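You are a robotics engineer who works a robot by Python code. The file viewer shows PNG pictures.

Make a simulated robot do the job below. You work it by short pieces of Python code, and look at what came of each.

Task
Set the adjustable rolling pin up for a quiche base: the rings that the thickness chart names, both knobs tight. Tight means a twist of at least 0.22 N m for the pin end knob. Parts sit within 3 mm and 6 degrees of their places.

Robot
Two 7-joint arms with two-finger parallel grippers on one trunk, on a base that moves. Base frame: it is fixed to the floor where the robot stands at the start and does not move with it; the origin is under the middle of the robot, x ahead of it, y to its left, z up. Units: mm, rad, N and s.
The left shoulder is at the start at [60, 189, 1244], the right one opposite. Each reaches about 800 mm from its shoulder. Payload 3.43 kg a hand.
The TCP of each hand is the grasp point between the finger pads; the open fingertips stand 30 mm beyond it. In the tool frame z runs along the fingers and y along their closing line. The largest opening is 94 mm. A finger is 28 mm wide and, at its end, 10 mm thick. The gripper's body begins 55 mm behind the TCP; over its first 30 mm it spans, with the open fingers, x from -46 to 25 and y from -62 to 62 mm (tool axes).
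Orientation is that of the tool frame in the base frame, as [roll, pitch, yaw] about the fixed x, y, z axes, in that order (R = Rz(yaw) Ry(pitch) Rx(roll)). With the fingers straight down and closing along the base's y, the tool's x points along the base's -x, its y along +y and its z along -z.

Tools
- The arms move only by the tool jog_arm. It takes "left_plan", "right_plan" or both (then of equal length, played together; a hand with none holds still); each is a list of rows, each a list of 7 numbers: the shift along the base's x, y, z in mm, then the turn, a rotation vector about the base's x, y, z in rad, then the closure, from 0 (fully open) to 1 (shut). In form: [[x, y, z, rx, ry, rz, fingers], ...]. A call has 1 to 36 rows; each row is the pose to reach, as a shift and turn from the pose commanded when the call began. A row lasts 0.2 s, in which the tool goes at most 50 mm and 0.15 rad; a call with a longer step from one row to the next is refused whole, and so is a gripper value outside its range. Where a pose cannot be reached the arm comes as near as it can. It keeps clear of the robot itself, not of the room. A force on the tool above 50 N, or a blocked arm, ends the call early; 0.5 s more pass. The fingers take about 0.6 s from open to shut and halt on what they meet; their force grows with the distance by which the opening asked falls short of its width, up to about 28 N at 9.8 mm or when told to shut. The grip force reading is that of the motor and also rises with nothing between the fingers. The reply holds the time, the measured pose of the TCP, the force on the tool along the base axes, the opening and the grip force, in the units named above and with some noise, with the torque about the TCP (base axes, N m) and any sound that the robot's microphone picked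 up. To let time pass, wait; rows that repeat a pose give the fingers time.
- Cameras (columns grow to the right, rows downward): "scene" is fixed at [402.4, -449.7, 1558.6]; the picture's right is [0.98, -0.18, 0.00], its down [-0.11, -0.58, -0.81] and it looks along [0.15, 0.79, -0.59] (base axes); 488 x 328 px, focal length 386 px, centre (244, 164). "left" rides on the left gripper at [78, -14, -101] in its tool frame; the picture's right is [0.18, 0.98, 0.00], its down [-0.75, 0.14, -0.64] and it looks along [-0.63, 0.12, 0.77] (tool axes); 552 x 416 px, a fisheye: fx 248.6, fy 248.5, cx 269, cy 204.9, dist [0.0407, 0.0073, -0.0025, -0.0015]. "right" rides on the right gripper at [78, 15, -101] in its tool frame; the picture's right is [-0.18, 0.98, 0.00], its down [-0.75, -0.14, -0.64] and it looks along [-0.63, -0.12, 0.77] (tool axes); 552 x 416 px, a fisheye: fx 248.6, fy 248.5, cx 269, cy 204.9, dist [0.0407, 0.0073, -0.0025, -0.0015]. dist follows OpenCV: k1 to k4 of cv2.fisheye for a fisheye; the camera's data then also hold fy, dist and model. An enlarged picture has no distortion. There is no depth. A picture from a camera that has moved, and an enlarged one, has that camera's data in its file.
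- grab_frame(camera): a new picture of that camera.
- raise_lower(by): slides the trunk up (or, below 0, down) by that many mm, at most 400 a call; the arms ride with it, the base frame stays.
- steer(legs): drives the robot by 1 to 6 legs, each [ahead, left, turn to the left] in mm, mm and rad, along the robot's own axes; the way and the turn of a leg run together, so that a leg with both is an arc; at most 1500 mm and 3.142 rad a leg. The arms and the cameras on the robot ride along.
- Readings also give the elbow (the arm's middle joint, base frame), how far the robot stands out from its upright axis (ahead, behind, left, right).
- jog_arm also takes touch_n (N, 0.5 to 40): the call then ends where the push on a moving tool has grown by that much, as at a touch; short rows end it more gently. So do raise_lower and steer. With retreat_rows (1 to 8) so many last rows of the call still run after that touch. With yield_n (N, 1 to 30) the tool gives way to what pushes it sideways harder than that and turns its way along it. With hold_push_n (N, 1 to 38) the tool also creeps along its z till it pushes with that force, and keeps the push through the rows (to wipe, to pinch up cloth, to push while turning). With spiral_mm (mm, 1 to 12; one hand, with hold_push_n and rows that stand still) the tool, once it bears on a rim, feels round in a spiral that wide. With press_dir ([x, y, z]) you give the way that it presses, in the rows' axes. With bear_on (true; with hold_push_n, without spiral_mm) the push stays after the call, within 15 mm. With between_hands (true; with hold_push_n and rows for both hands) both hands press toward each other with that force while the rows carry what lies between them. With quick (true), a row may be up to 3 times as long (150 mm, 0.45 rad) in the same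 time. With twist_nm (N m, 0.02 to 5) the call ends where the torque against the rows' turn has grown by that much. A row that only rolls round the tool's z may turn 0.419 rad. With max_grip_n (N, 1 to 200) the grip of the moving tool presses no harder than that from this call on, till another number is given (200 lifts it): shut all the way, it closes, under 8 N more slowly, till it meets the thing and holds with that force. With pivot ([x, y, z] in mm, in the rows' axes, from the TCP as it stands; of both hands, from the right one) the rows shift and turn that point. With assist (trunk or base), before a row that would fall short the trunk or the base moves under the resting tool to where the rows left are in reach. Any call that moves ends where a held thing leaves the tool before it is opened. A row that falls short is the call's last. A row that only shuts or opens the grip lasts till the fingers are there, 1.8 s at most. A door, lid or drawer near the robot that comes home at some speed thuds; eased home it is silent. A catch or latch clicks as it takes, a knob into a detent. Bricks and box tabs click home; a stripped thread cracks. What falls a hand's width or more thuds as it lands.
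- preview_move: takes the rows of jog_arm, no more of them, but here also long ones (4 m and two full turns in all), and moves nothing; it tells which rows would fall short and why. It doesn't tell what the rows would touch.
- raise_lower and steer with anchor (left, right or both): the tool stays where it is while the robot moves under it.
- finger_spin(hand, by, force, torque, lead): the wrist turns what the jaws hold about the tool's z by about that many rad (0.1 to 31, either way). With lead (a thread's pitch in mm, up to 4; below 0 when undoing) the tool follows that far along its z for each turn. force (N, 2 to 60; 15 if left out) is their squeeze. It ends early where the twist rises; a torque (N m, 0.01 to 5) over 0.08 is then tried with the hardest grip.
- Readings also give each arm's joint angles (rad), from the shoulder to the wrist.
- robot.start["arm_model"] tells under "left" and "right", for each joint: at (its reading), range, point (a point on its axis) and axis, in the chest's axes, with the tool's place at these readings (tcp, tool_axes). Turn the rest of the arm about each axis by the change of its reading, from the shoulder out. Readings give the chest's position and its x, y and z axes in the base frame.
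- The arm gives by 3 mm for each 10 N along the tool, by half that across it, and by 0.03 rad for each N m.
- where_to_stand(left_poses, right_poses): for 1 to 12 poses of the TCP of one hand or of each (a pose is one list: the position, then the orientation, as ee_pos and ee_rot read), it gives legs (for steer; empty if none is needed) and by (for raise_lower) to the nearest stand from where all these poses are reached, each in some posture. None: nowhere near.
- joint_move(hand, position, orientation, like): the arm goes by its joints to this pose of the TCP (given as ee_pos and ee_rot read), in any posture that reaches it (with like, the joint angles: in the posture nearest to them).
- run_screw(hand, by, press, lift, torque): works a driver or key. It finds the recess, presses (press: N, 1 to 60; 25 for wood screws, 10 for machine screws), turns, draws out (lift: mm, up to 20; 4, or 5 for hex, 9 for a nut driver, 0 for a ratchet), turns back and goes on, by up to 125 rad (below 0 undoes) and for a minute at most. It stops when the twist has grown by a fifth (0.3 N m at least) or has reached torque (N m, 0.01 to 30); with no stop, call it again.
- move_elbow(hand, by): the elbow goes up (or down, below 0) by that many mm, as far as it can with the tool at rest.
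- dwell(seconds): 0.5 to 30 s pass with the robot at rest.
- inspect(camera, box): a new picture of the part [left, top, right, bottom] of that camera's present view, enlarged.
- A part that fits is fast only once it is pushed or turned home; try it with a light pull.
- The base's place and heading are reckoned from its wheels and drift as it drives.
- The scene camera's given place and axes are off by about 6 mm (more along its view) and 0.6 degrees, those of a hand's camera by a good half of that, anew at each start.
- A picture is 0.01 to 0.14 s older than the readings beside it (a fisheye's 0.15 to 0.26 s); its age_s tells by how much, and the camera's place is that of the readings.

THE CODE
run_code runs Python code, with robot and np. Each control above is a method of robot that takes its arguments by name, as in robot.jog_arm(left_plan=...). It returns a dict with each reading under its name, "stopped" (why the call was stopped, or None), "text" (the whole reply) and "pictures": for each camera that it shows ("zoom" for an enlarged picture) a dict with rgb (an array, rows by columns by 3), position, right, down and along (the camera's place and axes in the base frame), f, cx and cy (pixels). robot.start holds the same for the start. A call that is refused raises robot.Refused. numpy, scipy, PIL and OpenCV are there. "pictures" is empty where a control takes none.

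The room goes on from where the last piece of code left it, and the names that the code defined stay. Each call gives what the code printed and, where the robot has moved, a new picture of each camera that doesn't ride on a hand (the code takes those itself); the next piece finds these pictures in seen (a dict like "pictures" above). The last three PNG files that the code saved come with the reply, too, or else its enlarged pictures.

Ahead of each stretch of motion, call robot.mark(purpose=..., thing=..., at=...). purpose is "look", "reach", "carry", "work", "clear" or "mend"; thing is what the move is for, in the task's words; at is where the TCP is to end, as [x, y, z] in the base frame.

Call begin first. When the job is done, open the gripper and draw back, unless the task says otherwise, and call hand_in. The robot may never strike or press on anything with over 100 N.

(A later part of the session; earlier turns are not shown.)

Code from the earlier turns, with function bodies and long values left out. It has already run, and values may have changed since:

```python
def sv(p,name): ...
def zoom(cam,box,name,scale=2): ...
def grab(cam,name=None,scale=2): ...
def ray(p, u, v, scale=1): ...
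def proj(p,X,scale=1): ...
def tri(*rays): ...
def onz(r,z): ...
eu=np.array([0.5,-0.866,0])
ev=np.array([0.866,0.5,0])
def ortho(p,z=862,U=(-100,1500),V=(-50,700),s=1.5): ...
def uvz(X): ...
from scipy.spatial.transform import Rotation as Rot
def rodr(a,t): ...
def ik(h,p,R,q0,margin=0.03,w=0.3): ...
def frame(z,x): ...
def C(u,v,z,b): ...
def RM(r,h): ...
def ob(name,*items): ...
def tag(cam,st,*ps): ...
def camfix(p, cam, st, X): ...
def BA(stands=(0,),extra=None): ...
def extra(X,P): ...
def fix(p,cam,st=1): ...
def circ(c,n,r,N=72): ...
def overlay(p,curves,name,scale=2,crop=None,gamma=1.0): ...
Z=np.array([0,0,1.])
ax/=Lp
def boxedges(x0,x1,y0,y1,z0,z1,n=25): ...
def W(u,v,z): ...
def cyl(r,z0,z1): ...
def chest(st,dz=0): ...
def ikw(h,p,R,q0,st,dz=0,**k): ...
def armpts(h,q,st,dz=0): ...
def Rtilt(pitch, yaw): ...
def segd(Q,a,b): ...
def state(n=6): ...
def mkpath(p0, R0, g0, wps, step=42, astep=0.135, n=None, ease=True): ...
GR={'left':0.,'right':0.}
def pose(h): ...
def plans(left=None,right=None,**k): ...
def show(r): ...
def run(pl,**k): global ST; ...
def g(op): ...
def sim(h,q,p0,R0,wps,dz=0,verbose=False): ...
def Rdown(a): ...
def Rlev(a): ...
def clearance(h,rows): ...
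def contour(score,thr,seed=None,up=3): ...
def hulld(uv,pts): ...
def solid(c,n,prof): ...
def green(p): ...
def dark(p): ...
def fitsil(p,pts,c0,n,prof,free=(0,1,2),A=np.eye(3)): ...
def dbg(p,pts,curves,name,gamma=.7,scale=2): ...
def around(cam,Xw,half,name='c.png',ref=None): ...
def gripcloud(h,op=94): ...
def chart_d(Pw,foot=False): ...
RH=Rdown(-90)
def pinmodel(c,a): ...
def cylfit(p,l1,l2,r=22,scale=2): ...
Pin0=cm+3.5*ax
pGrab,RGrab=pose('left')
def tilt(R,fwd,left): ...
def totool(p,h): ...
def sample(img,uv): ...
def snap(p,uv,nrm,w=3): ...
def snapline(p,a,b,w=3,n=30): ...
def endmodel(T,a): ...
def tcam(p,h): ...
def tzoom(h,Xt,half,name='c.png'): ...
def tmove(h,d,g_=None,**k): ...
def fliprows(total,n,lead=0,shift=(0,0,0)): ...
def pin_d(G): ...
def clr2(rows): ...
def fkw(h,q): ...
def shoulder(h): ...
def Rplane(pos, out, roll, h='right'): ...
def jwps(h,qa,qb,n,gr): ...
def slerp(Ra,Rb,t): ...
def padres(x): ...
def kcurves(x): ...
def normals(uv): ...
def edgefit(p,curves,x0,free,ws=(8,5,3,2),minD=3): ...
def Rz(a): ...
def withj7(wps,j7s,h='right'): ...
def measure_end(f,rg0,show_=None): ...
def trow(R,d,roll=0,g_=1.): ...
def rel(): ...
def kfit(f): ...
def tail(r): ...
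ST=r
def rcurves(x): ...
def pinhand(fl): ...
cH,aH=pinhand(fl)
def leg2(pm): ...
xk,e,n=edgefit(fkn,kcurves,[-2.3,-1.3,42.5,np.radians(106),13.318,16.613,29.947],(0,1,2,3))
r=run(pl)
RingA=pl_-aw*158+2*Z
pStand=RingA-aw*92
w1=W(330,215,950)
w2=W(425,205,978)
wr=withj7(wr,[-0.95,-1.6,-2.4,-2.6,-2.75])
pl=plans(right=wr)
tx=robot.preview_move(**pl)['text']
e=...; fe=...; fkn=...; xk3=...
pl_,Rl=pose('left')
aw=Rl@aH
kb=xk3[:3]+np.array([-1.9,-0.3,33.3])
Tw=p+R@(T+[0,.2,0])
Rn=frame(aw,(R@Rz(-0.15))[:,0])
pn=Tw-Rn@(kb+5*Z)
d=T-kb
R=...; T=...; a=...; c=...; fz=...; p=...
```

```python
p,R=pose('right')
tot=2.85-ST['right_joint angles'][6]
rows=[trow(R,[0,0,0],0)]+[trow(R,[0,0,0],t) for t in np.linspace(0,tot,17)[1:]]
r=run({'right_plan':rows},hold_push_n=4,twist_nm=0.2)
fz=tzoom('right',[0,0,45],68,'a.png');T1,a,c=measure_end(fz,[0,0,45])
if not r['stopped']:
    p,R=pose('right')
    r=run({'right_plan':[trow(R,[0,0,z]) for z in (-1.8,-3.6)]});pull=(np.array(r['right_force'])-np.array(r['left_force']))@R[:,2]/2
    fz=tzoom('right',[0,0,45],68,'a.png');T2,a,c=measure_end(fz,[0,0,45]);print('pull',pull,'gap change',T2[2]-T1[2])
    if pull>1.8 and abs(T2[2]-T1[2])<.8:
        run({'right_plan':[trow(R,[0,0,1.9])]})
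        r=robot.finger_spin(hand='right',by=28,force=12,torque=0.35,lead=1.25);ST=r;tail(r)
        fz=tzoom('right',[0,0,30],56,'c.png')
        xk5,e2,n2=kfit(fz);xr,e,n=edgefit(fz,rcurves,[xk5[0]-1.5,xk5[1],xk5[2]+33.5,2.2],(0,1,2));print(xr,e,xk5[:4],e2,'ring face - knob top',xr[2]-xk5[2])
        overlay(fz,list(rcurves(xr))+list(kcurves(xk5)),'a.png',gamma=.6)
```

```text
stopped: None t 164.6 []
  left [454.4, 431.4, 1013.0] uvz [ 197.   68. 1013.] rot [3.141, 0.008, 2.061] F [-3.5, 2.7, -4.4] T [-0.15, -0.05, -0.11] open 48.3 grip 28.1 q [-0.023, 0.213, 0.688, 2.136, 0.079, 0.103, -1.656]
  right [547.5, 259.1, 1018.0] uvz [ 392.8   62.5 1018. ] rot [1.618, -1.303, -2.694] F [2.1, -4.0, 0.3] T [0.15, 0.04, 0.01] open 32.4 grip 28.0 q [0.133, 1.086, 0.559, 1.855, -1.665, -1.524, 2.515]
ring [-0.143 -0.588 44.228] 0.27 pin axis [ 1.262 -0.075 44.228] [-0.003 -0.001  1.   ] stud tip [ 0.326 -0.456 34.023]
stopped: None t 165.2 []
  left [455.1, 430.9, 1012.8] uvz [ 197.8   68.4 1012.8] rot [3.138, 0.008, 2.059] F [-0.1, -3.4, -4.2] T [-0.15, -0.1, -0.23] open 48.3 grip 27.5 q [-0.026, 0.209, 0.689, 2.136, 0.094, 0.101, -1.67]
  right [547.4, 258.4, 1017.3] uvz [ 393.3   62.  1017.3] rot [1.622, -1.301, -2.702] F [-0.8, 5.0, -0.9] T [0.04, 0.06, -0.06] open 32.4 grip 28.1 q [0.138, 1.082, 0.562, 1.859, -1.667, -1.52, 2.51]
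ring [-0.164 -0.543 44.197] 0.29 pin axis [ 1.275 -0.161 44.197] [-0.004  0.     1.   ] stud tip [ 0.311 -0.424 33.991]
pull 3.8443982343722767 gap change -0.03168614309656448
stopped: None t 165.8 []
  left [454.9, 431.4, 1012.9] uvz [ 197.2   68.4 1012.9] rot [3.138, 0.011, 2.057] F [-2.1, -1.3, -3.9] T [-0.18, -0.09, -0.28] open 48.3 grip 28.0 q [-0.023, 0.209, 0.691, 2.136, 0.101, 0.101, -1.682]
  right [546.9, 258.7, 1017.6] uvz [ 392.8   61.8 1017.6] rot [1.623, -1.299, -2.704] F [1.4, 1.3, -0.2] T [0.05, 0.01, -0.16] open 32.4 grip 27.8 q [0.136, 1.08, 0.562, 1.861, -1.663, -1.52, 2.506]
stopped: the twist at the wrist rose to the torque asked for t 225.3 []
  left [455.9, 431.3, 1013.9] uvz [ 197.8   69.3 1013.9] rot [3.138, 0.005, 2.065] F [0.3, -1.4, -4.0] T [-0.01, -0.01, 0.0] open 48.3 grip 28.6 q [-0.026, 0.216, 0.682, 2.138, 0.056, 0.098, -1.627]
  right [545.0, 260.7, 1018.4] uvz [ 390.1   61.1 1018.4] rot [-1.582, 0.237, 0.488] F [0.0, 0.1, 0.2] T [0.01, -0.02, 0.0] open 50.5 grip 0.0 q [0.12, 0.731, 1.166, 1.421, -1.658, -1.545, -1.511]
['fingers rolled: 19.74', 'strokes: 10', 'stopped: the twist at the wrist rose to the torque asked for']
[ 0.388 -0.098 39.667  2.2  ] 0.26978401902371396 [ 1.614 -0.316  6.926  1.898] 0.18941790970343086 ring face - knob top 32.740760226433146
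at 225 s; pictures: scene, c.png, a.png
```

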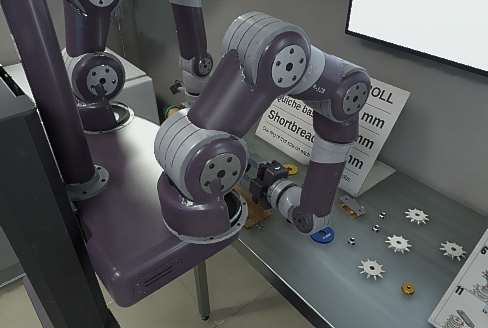

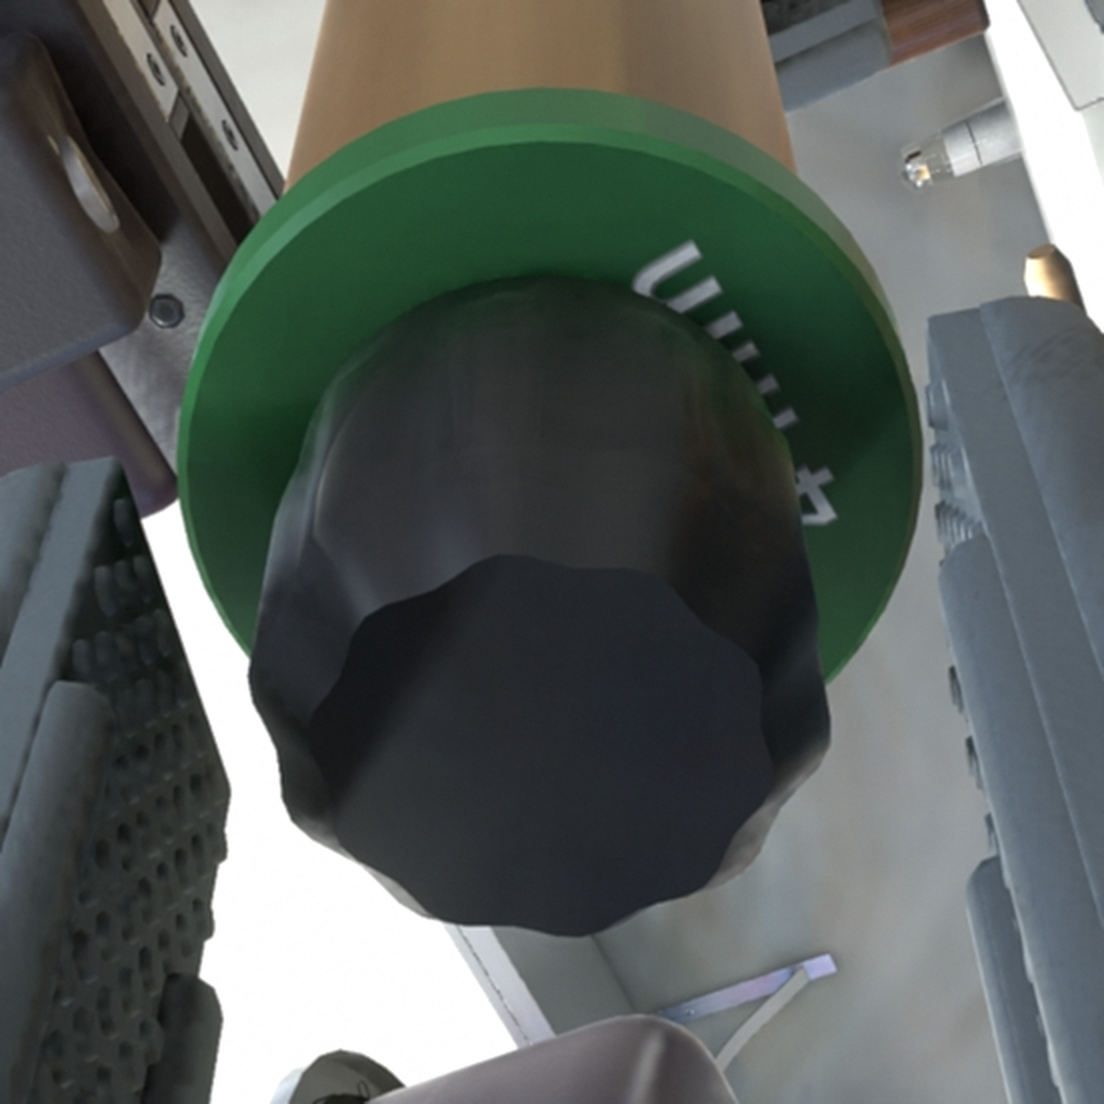

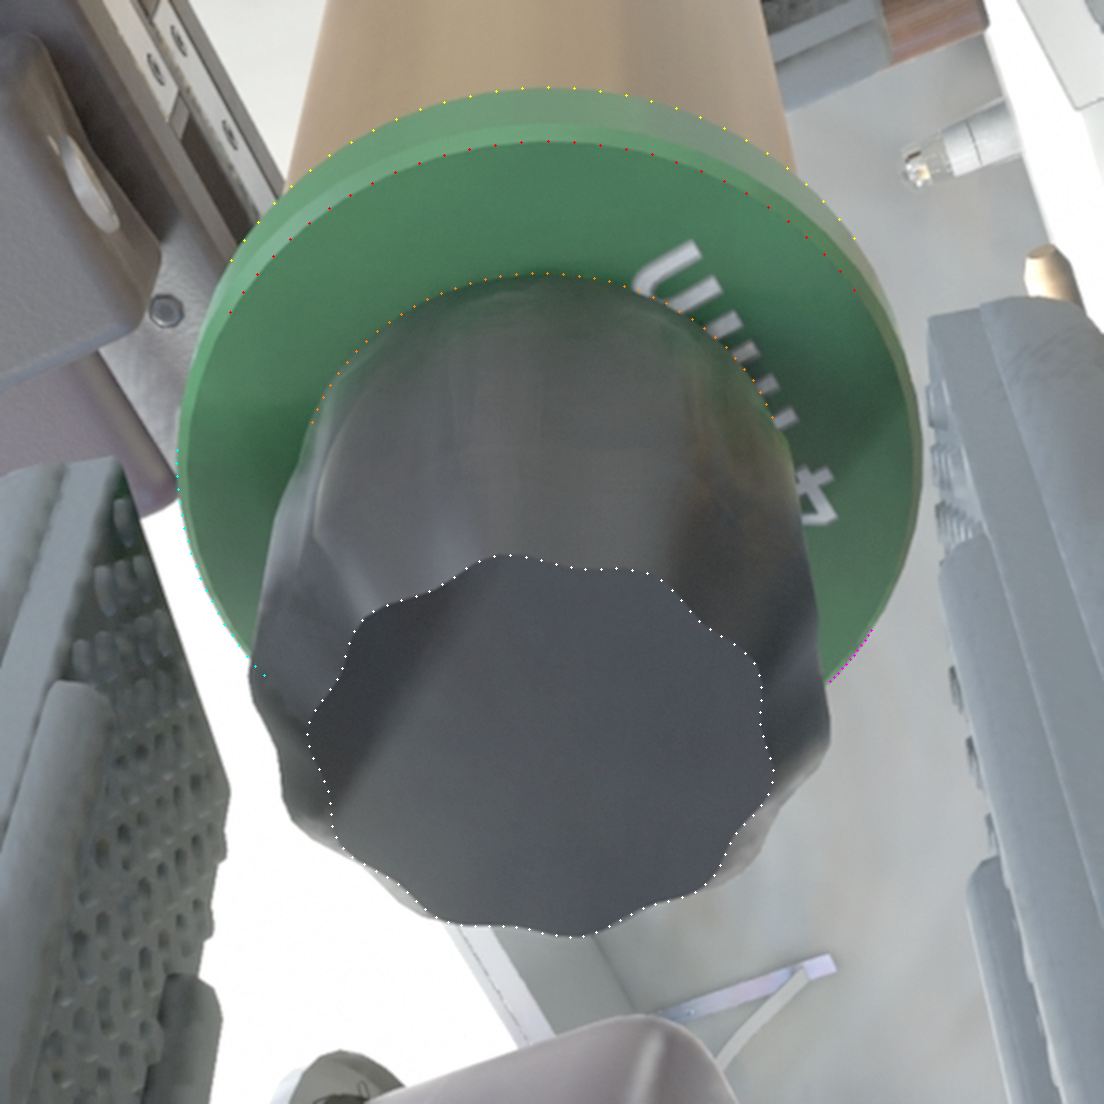

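```python
GR['right']=g(51)
fl=tzoom('left',[30,0,0],105,'b.png');cH,aH=pinhand(fl)
p,R=pose('right');pl_,Rl=pose('left')
Rput=RH@Rot.from_rotvec(np.cross(aH,[1,0.002,-0.003])).as_matrix()
robot.mark(purpose='carry',thing='rolling pin back into its cradle; the right hand draws back',at=pGrab.round(1).tolist())
rl=mkpath(pl_,Rl,1.,[(np.r_[(pGrab-25*ax)[:2],985],Rput,1),(pGrab+28*Z+0.8*ev,Rput,1)],step=28)
rl=[[0,0,0,0,0,0,1.]]*2+rl
rr=mkpath(p,R,GR['right'],[(p-R[:,2]*60,R,g(70)),(W(620,55,1045),R,g(94))],n=len(rl))
print([int((np.array(b[:3])-a[:3])@ax) for a,b in zip(rl,rr)])
pl={'left_plan':rl,'right_plan':rr};tx=robot.preview_move(**pl)['text'];print(tx)
q=sim('right',np.array(ST['right_joint angles']),p,R,[(W(620,55,1045),R,0)]);print([uvz(x).round() for x in armpts('right',q,ST)[3:6]])
```

```text
pin in left hand [ 1.     0.002 -0.003] [0.    0.794 1.111]
[15, 44, 58, 60, 66, 76, 88, 104, 112]
every row is in reach
right end q [ 0.85  0.8   0.93  1.25 -2.39 -1.68 -1.23] worst 0.0 jump 0.06
[array([ 767.,   -2., 1309.]), array([ 803.,   29., 1229.]), array([ 825.,   48., 1047.])]
at 225 s; pictures: scene, b.png
```

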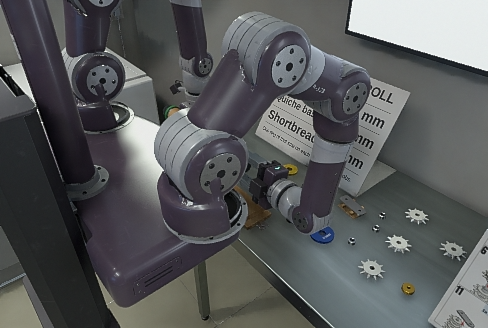

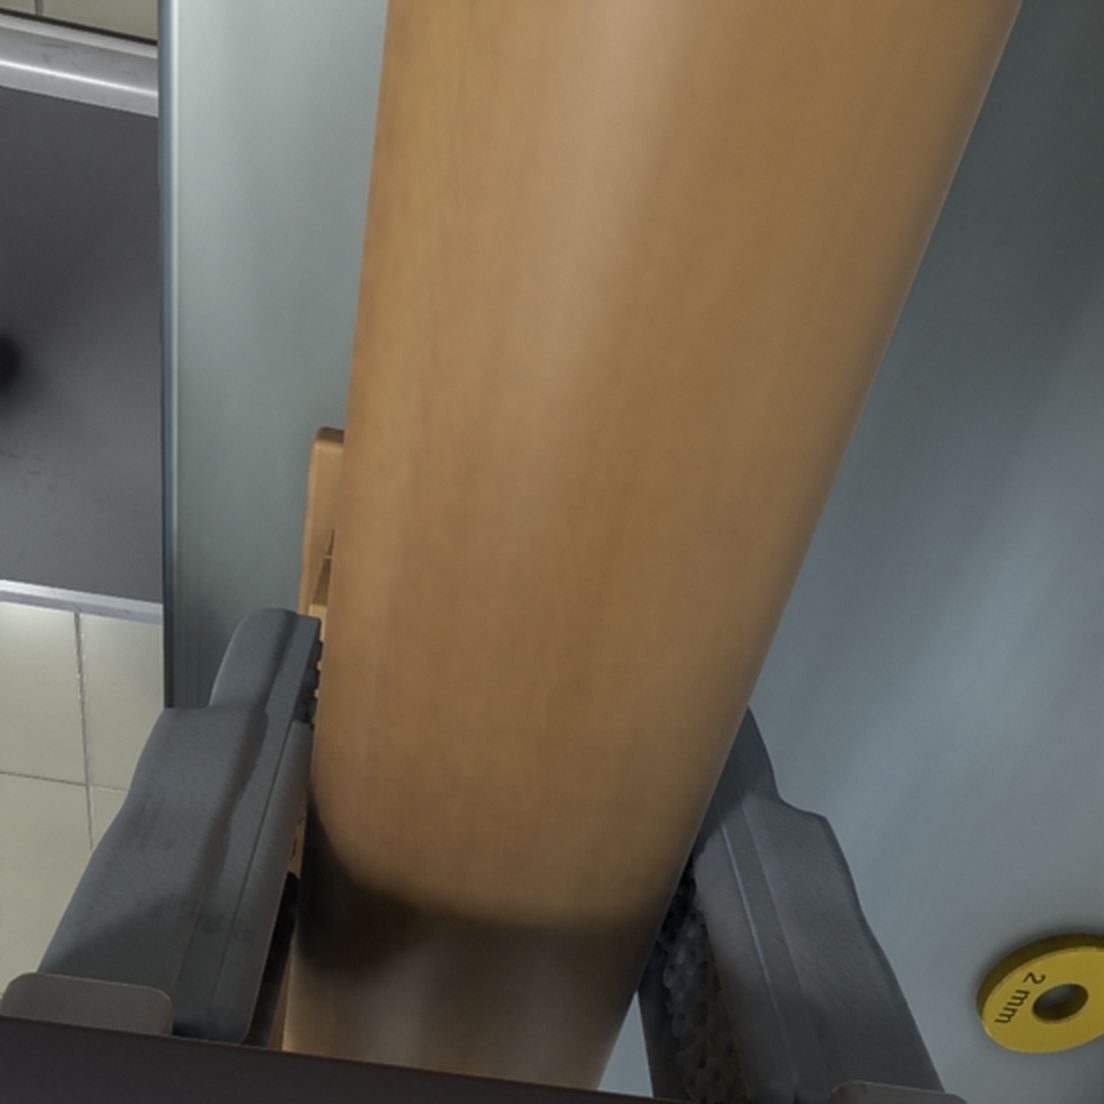

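```python
rr=mkpath(p,R,GR['right'],[(p-R[:,2]*60,R,g(70)),(W(605,55,1045),R,g(94))],n=len(rl))
run({'left_plan':rl,'right_plan':rr})
print(uvz(pGrab))
fl=tzoom('left',[60,0,10],100,'a.png');grab('right','b.png')
zs=zoom('scene',[225,170,315,235],'c.png')
```

```text
stopped: None t 228.2 []
  left [513.5, 328.0, 944.6] uvz [316.1  67.5 944.6] rot [3.139, 0.001, 2.068] F [-0.9, -0.1, -5.7] T [-0.01, -0.02, -0.01] open 48.3 grip 27.8 q [-0.476, 0.51, 0.698, 1.934, 0.021, -0.003, -1.138]
  right [646.9, 74.2, 1044.4] uvz [ 602.6   56.1 1044.4] rot [-1.58, 0.23, 0.497] F [0.5, -0.2, -0.1] T [-0.02, -0.03, 0.01] open 91.8 grip 0.1 q [0.81, 0.782, 0.953, 1.278, -2.356, -1.651, -1.251]
[314.947  67.11  917.4  ]
at 228 s; pictures: scene, a.png, b.png, c.png
```

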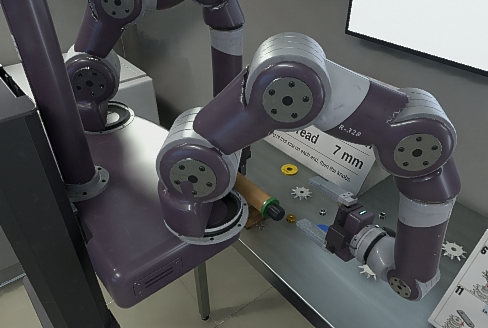

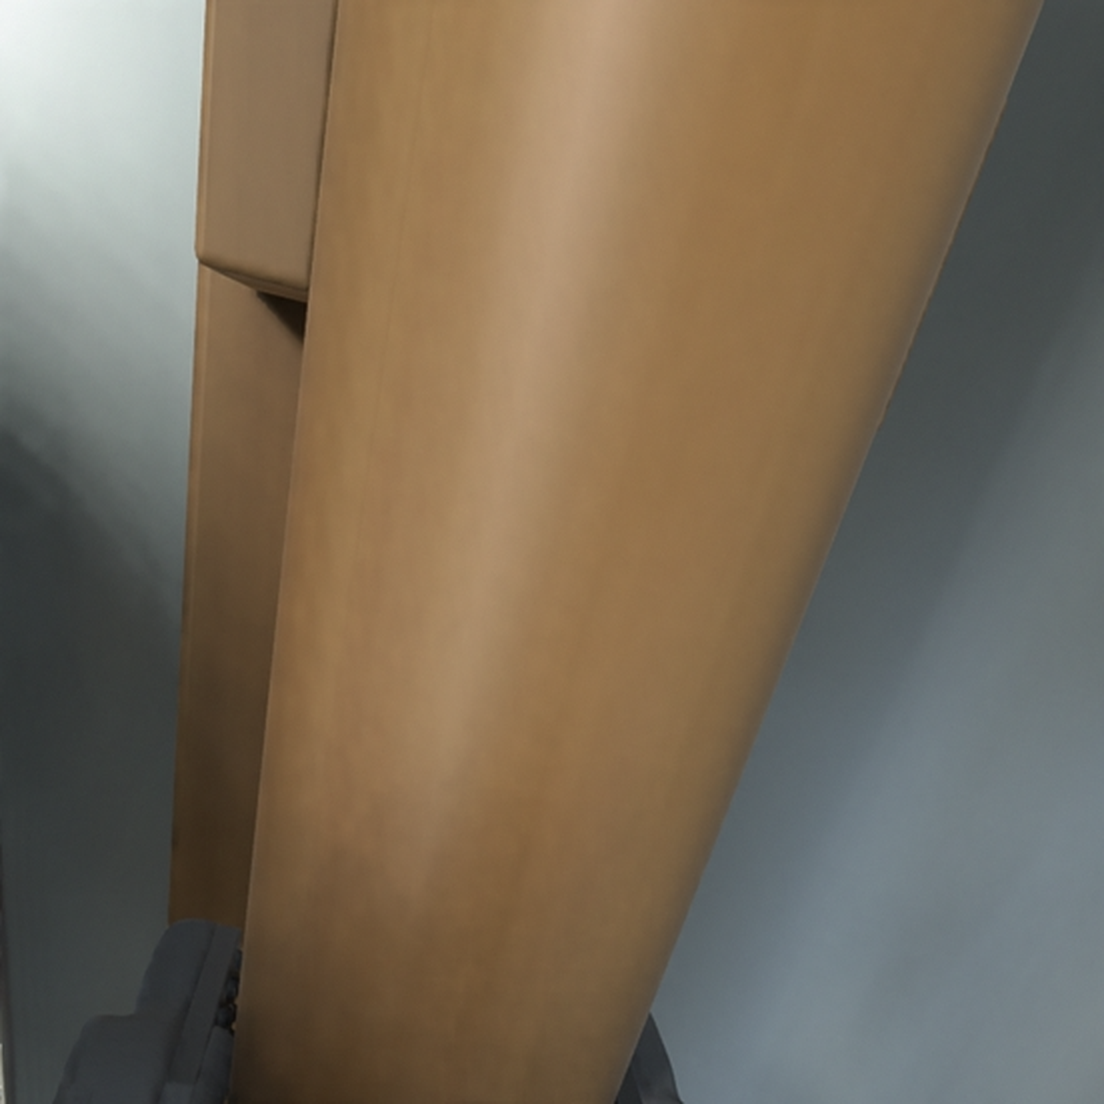

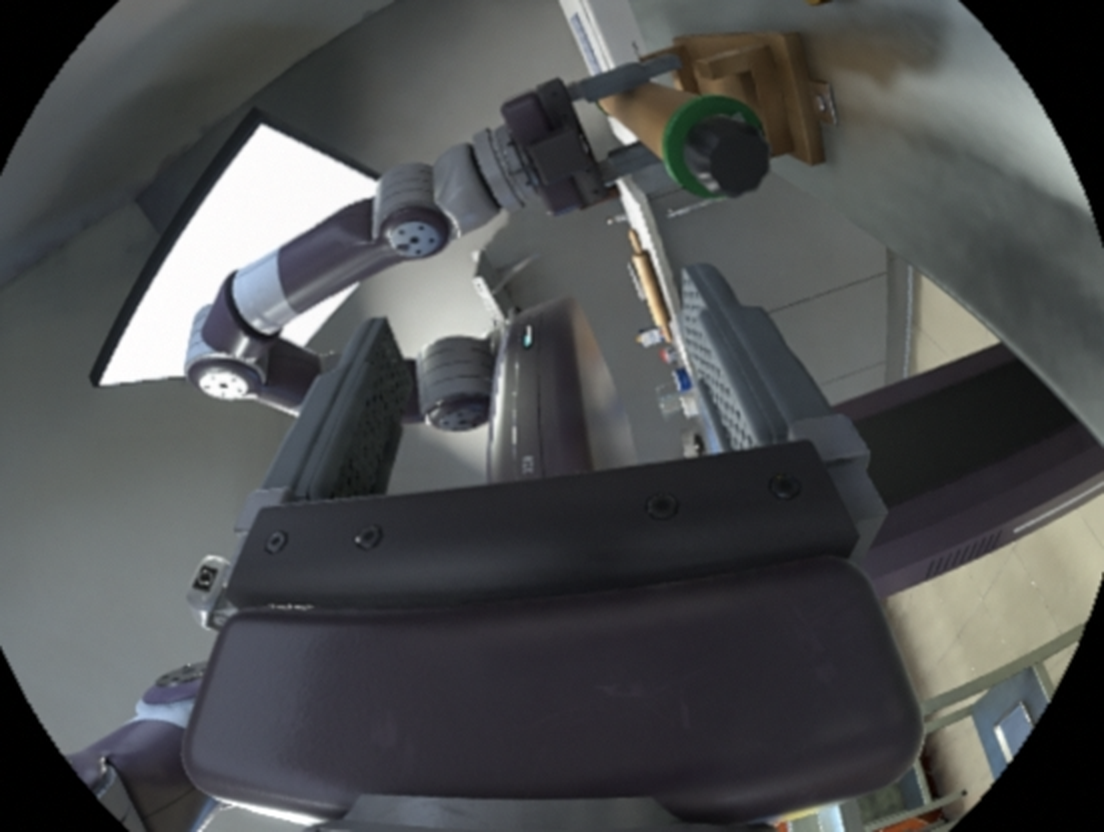

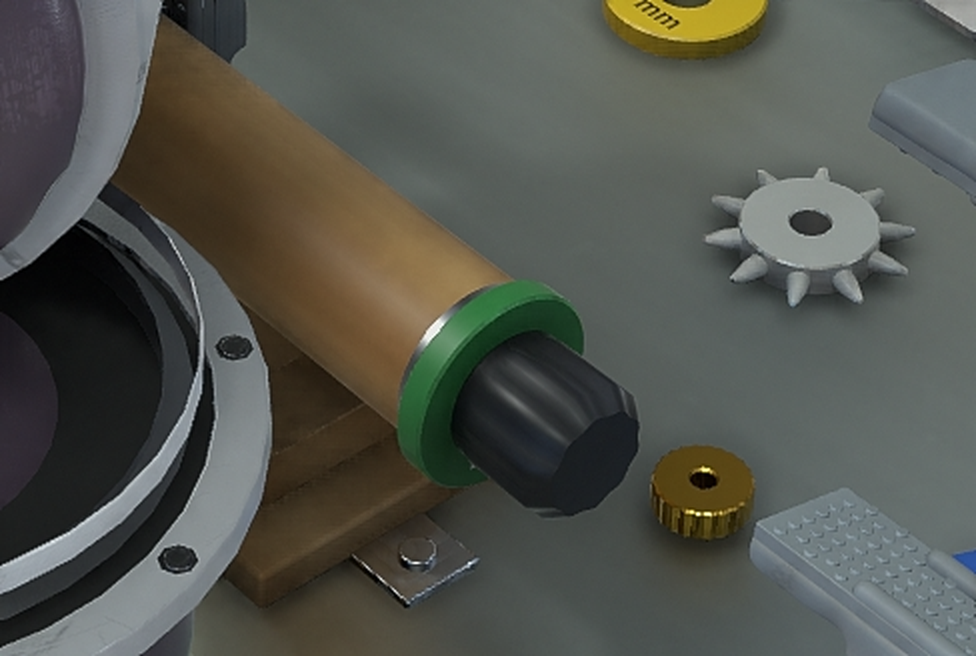

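```python
r=run({'left_plan':[[0,0,-d,0,0,0,1.] for d in (5,10,15,19,22,24.5,26.5,28.5,30.5,32)]},touch_n=5)
zs=zoom('scene',[225,175,315,240],'c.png');grab('left','a.png')
```

```text
stopped: stopped in row 10 (left hand): the force on the tool changed by as much as was asked; the commanded pose now lies on the row's line, as far along as the tool got t 230.8 []
  left [513.0, 329.8, 918.3] uvz [314.3  68.  918.3] rot [3.139, 0.001, 2.068] F [-0.5, 0.8, -5.2] T [0.0, -0.02, -0.03] open 48.3 grip 28.3 q [-0.473, 0.595, 0.726, 1.871, 0.014, -0.052, -1.136]
  right [646.9, 74.1, 1044.4] uvz [ 602.7   56.1 1044.4] rot [-1.58, 0.23, 0.497] F [0.2, 0.5, -0.9] T [0.01, -0.01, 0.0] open 91.8 grip 0.0 q [0.81, 0.782, 0.953, 1.278, -2.356, -1.651, -1.251]
at 231 s; pictures: scene, c.png, a.png
```

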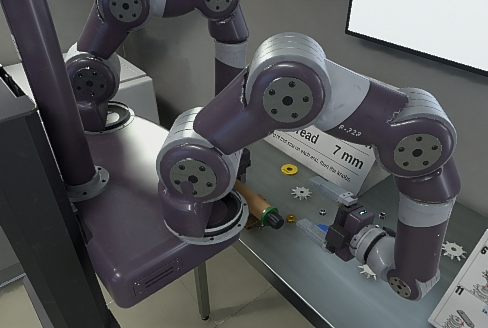

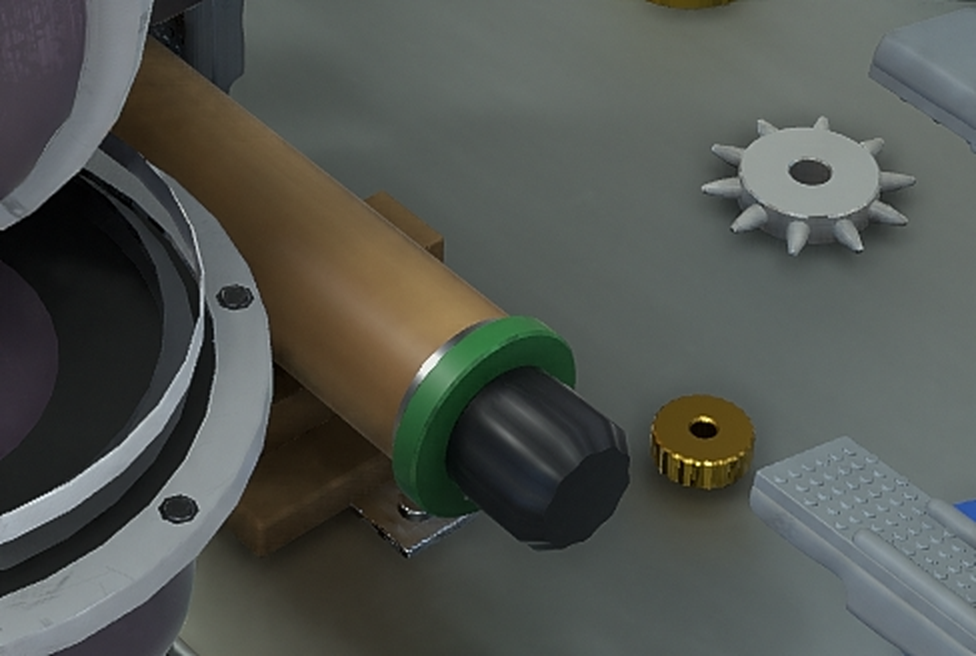

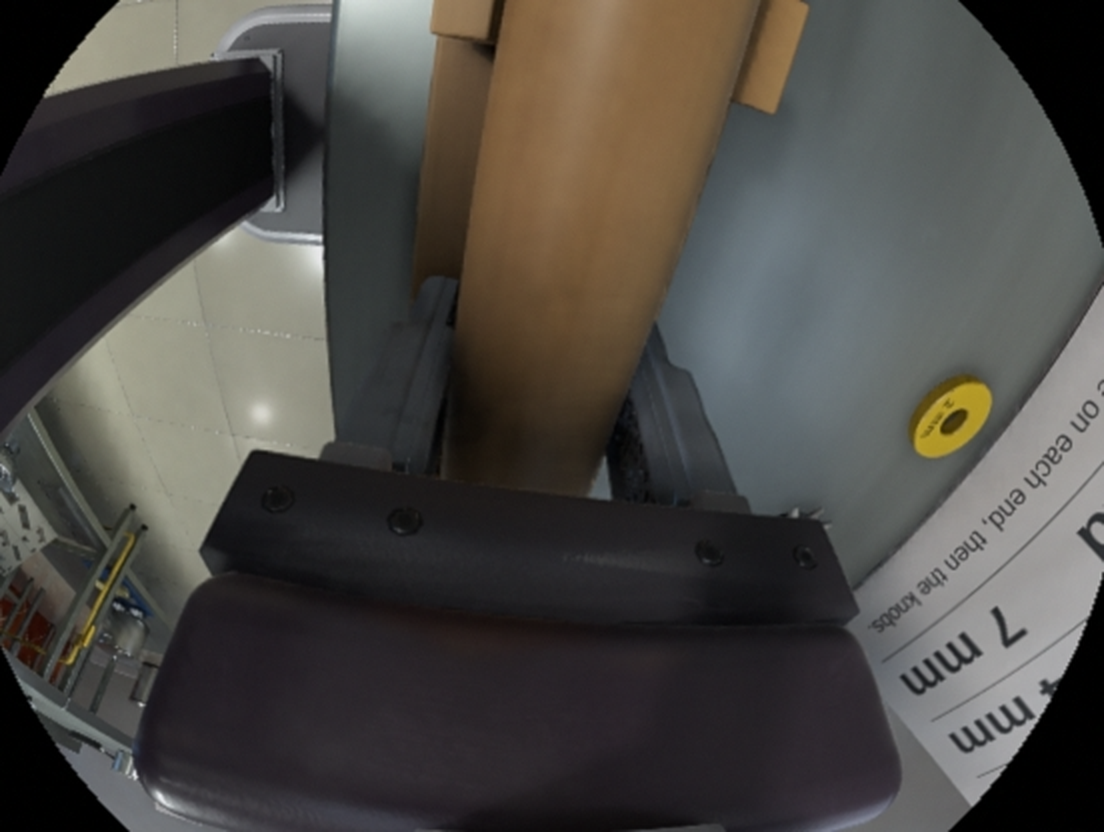

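```python
p,R=pose('left');pe=p+190*Z-70*ax
robot.mark(purpose='clear',thing='rolling pin',at=pe.round(1).tolist())
run({'left_plan':[[0,0,-1,0,0,0,1.],[0,0,-1,0,0,0,g(76)]]})
run(plans(left=[(p+70*Z,R,g(85)),(pe,R,0.)]))
fL=grab('left','a.png')
fe1=around('left',Pin0-165*ax,40,'b.png')
zs=zoom('scene',[225,175,315,240],'c.png')
```

```text
stopped: None t 231.7 []
  left [513.3, 328.5, 915.4] uvz [315.6  67.6 915.4] rot [3.141, -0.001, 2.068] F [0.5, 0.1, -0.1] T [-0.02, -0.01, 0.0] open 76.2 grip 0.0 q [-0.475, 0.602, 0.728, 1.866, 0.017, -0.056, -1.136]
  right [646.9, 74.1, 1044.4] uvz [ 602.7   56.1 1044.4] rot [-1.58, 0.23, 0.497] F [-1.4, 0.6, 0.3] T [-0.02, -0.04, 0.03] open 91.8 grip 0.1 q [0.81, 0.782, 0.953, 1.278, -2.356, -1.651, -1.251]
stopped: None t 233.6 []
  left [481.4, 391.7, 1108.0] uvz [ 244.9   71.5 1108. ] rot [-3.14, 0.007, 2.068] F [0.6, 0.4, -0.5] T [-0.03, 0.05, -0.01] open 93.5 grip 0.1 q [-0.211, 0.019, 0.452, 2.231, 0.017, 0.44, -1.396]
  right [646.7, 74.1, 1044.5] uvz [ 602.6   55.9 1044.5] rot [-1.58, 0.23, 0.497] F [0.0, -0.4, -0.5] T [0.0, 0.01, -0.03] open 91.8 grip 0.0 q [0.81, 0.784, 0.951, 1.276, -2.356, -1.651, -1.25]
at 234 s; pictures: scene, a.png, b.png, c.png
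```

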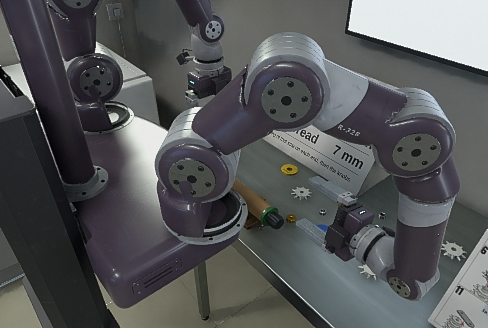

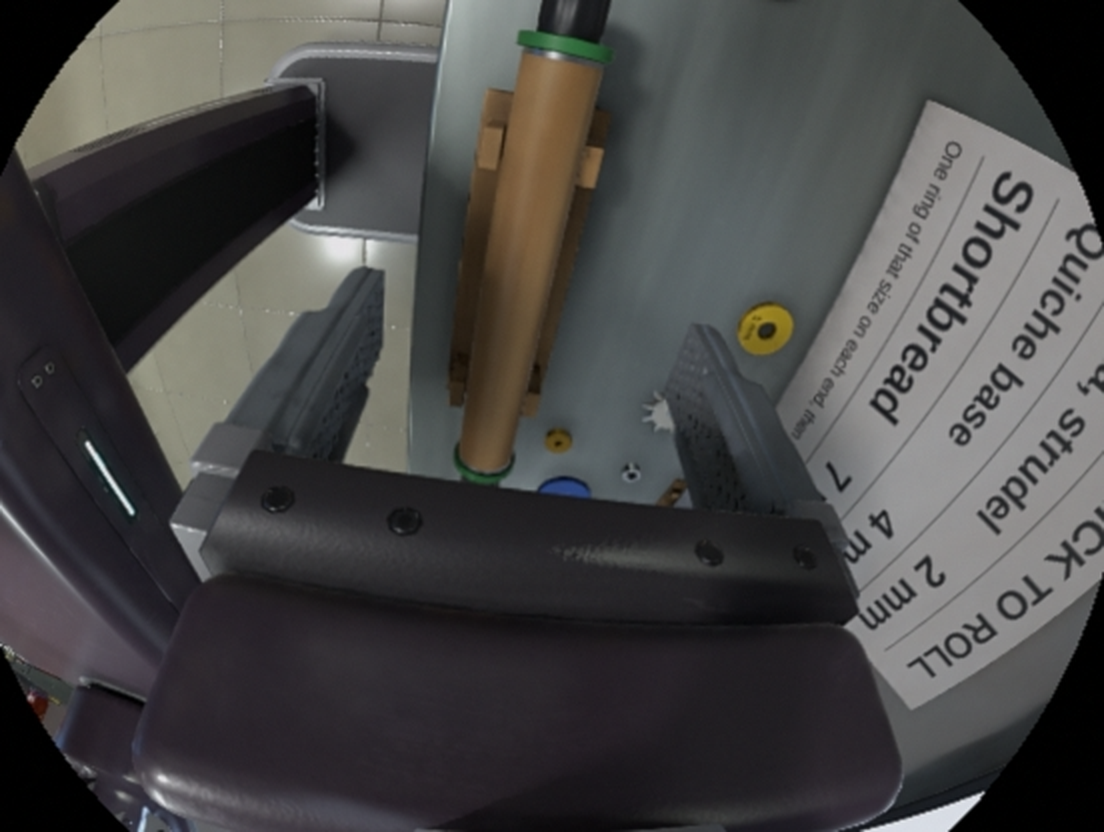

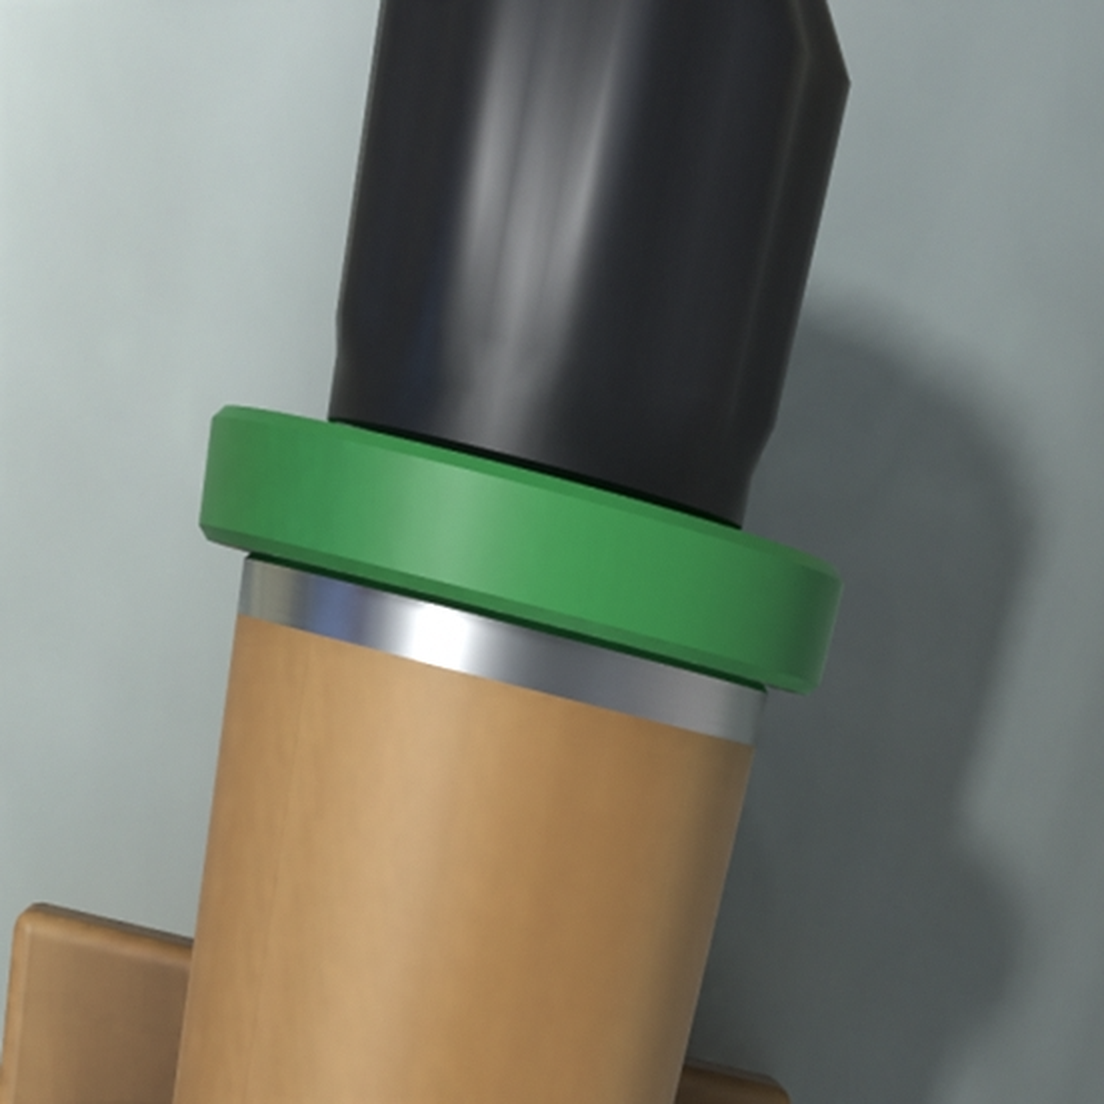

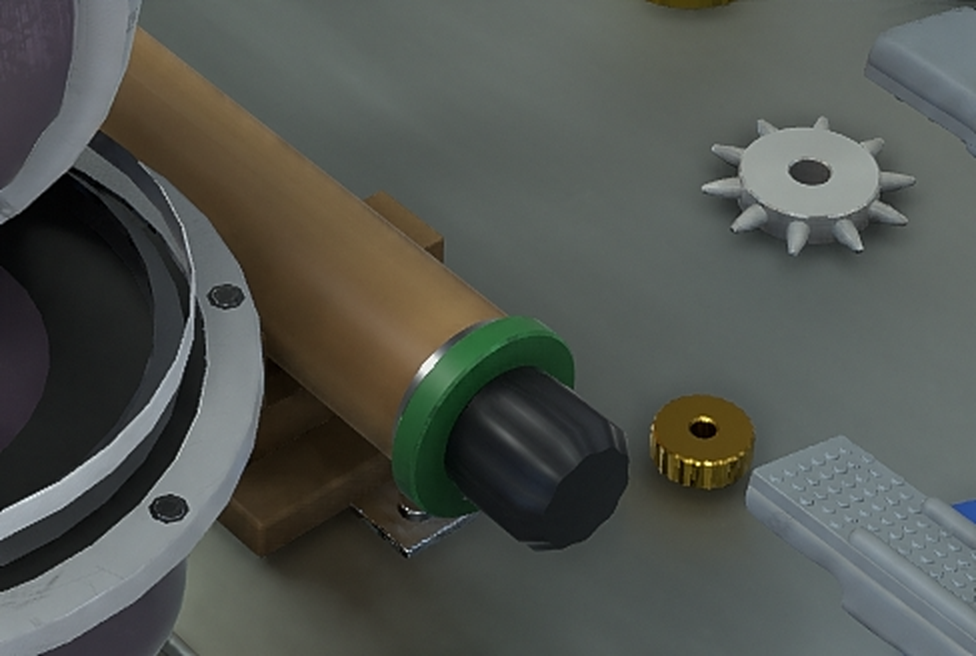

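Request:
hand_in()

```text
Handed in.
```

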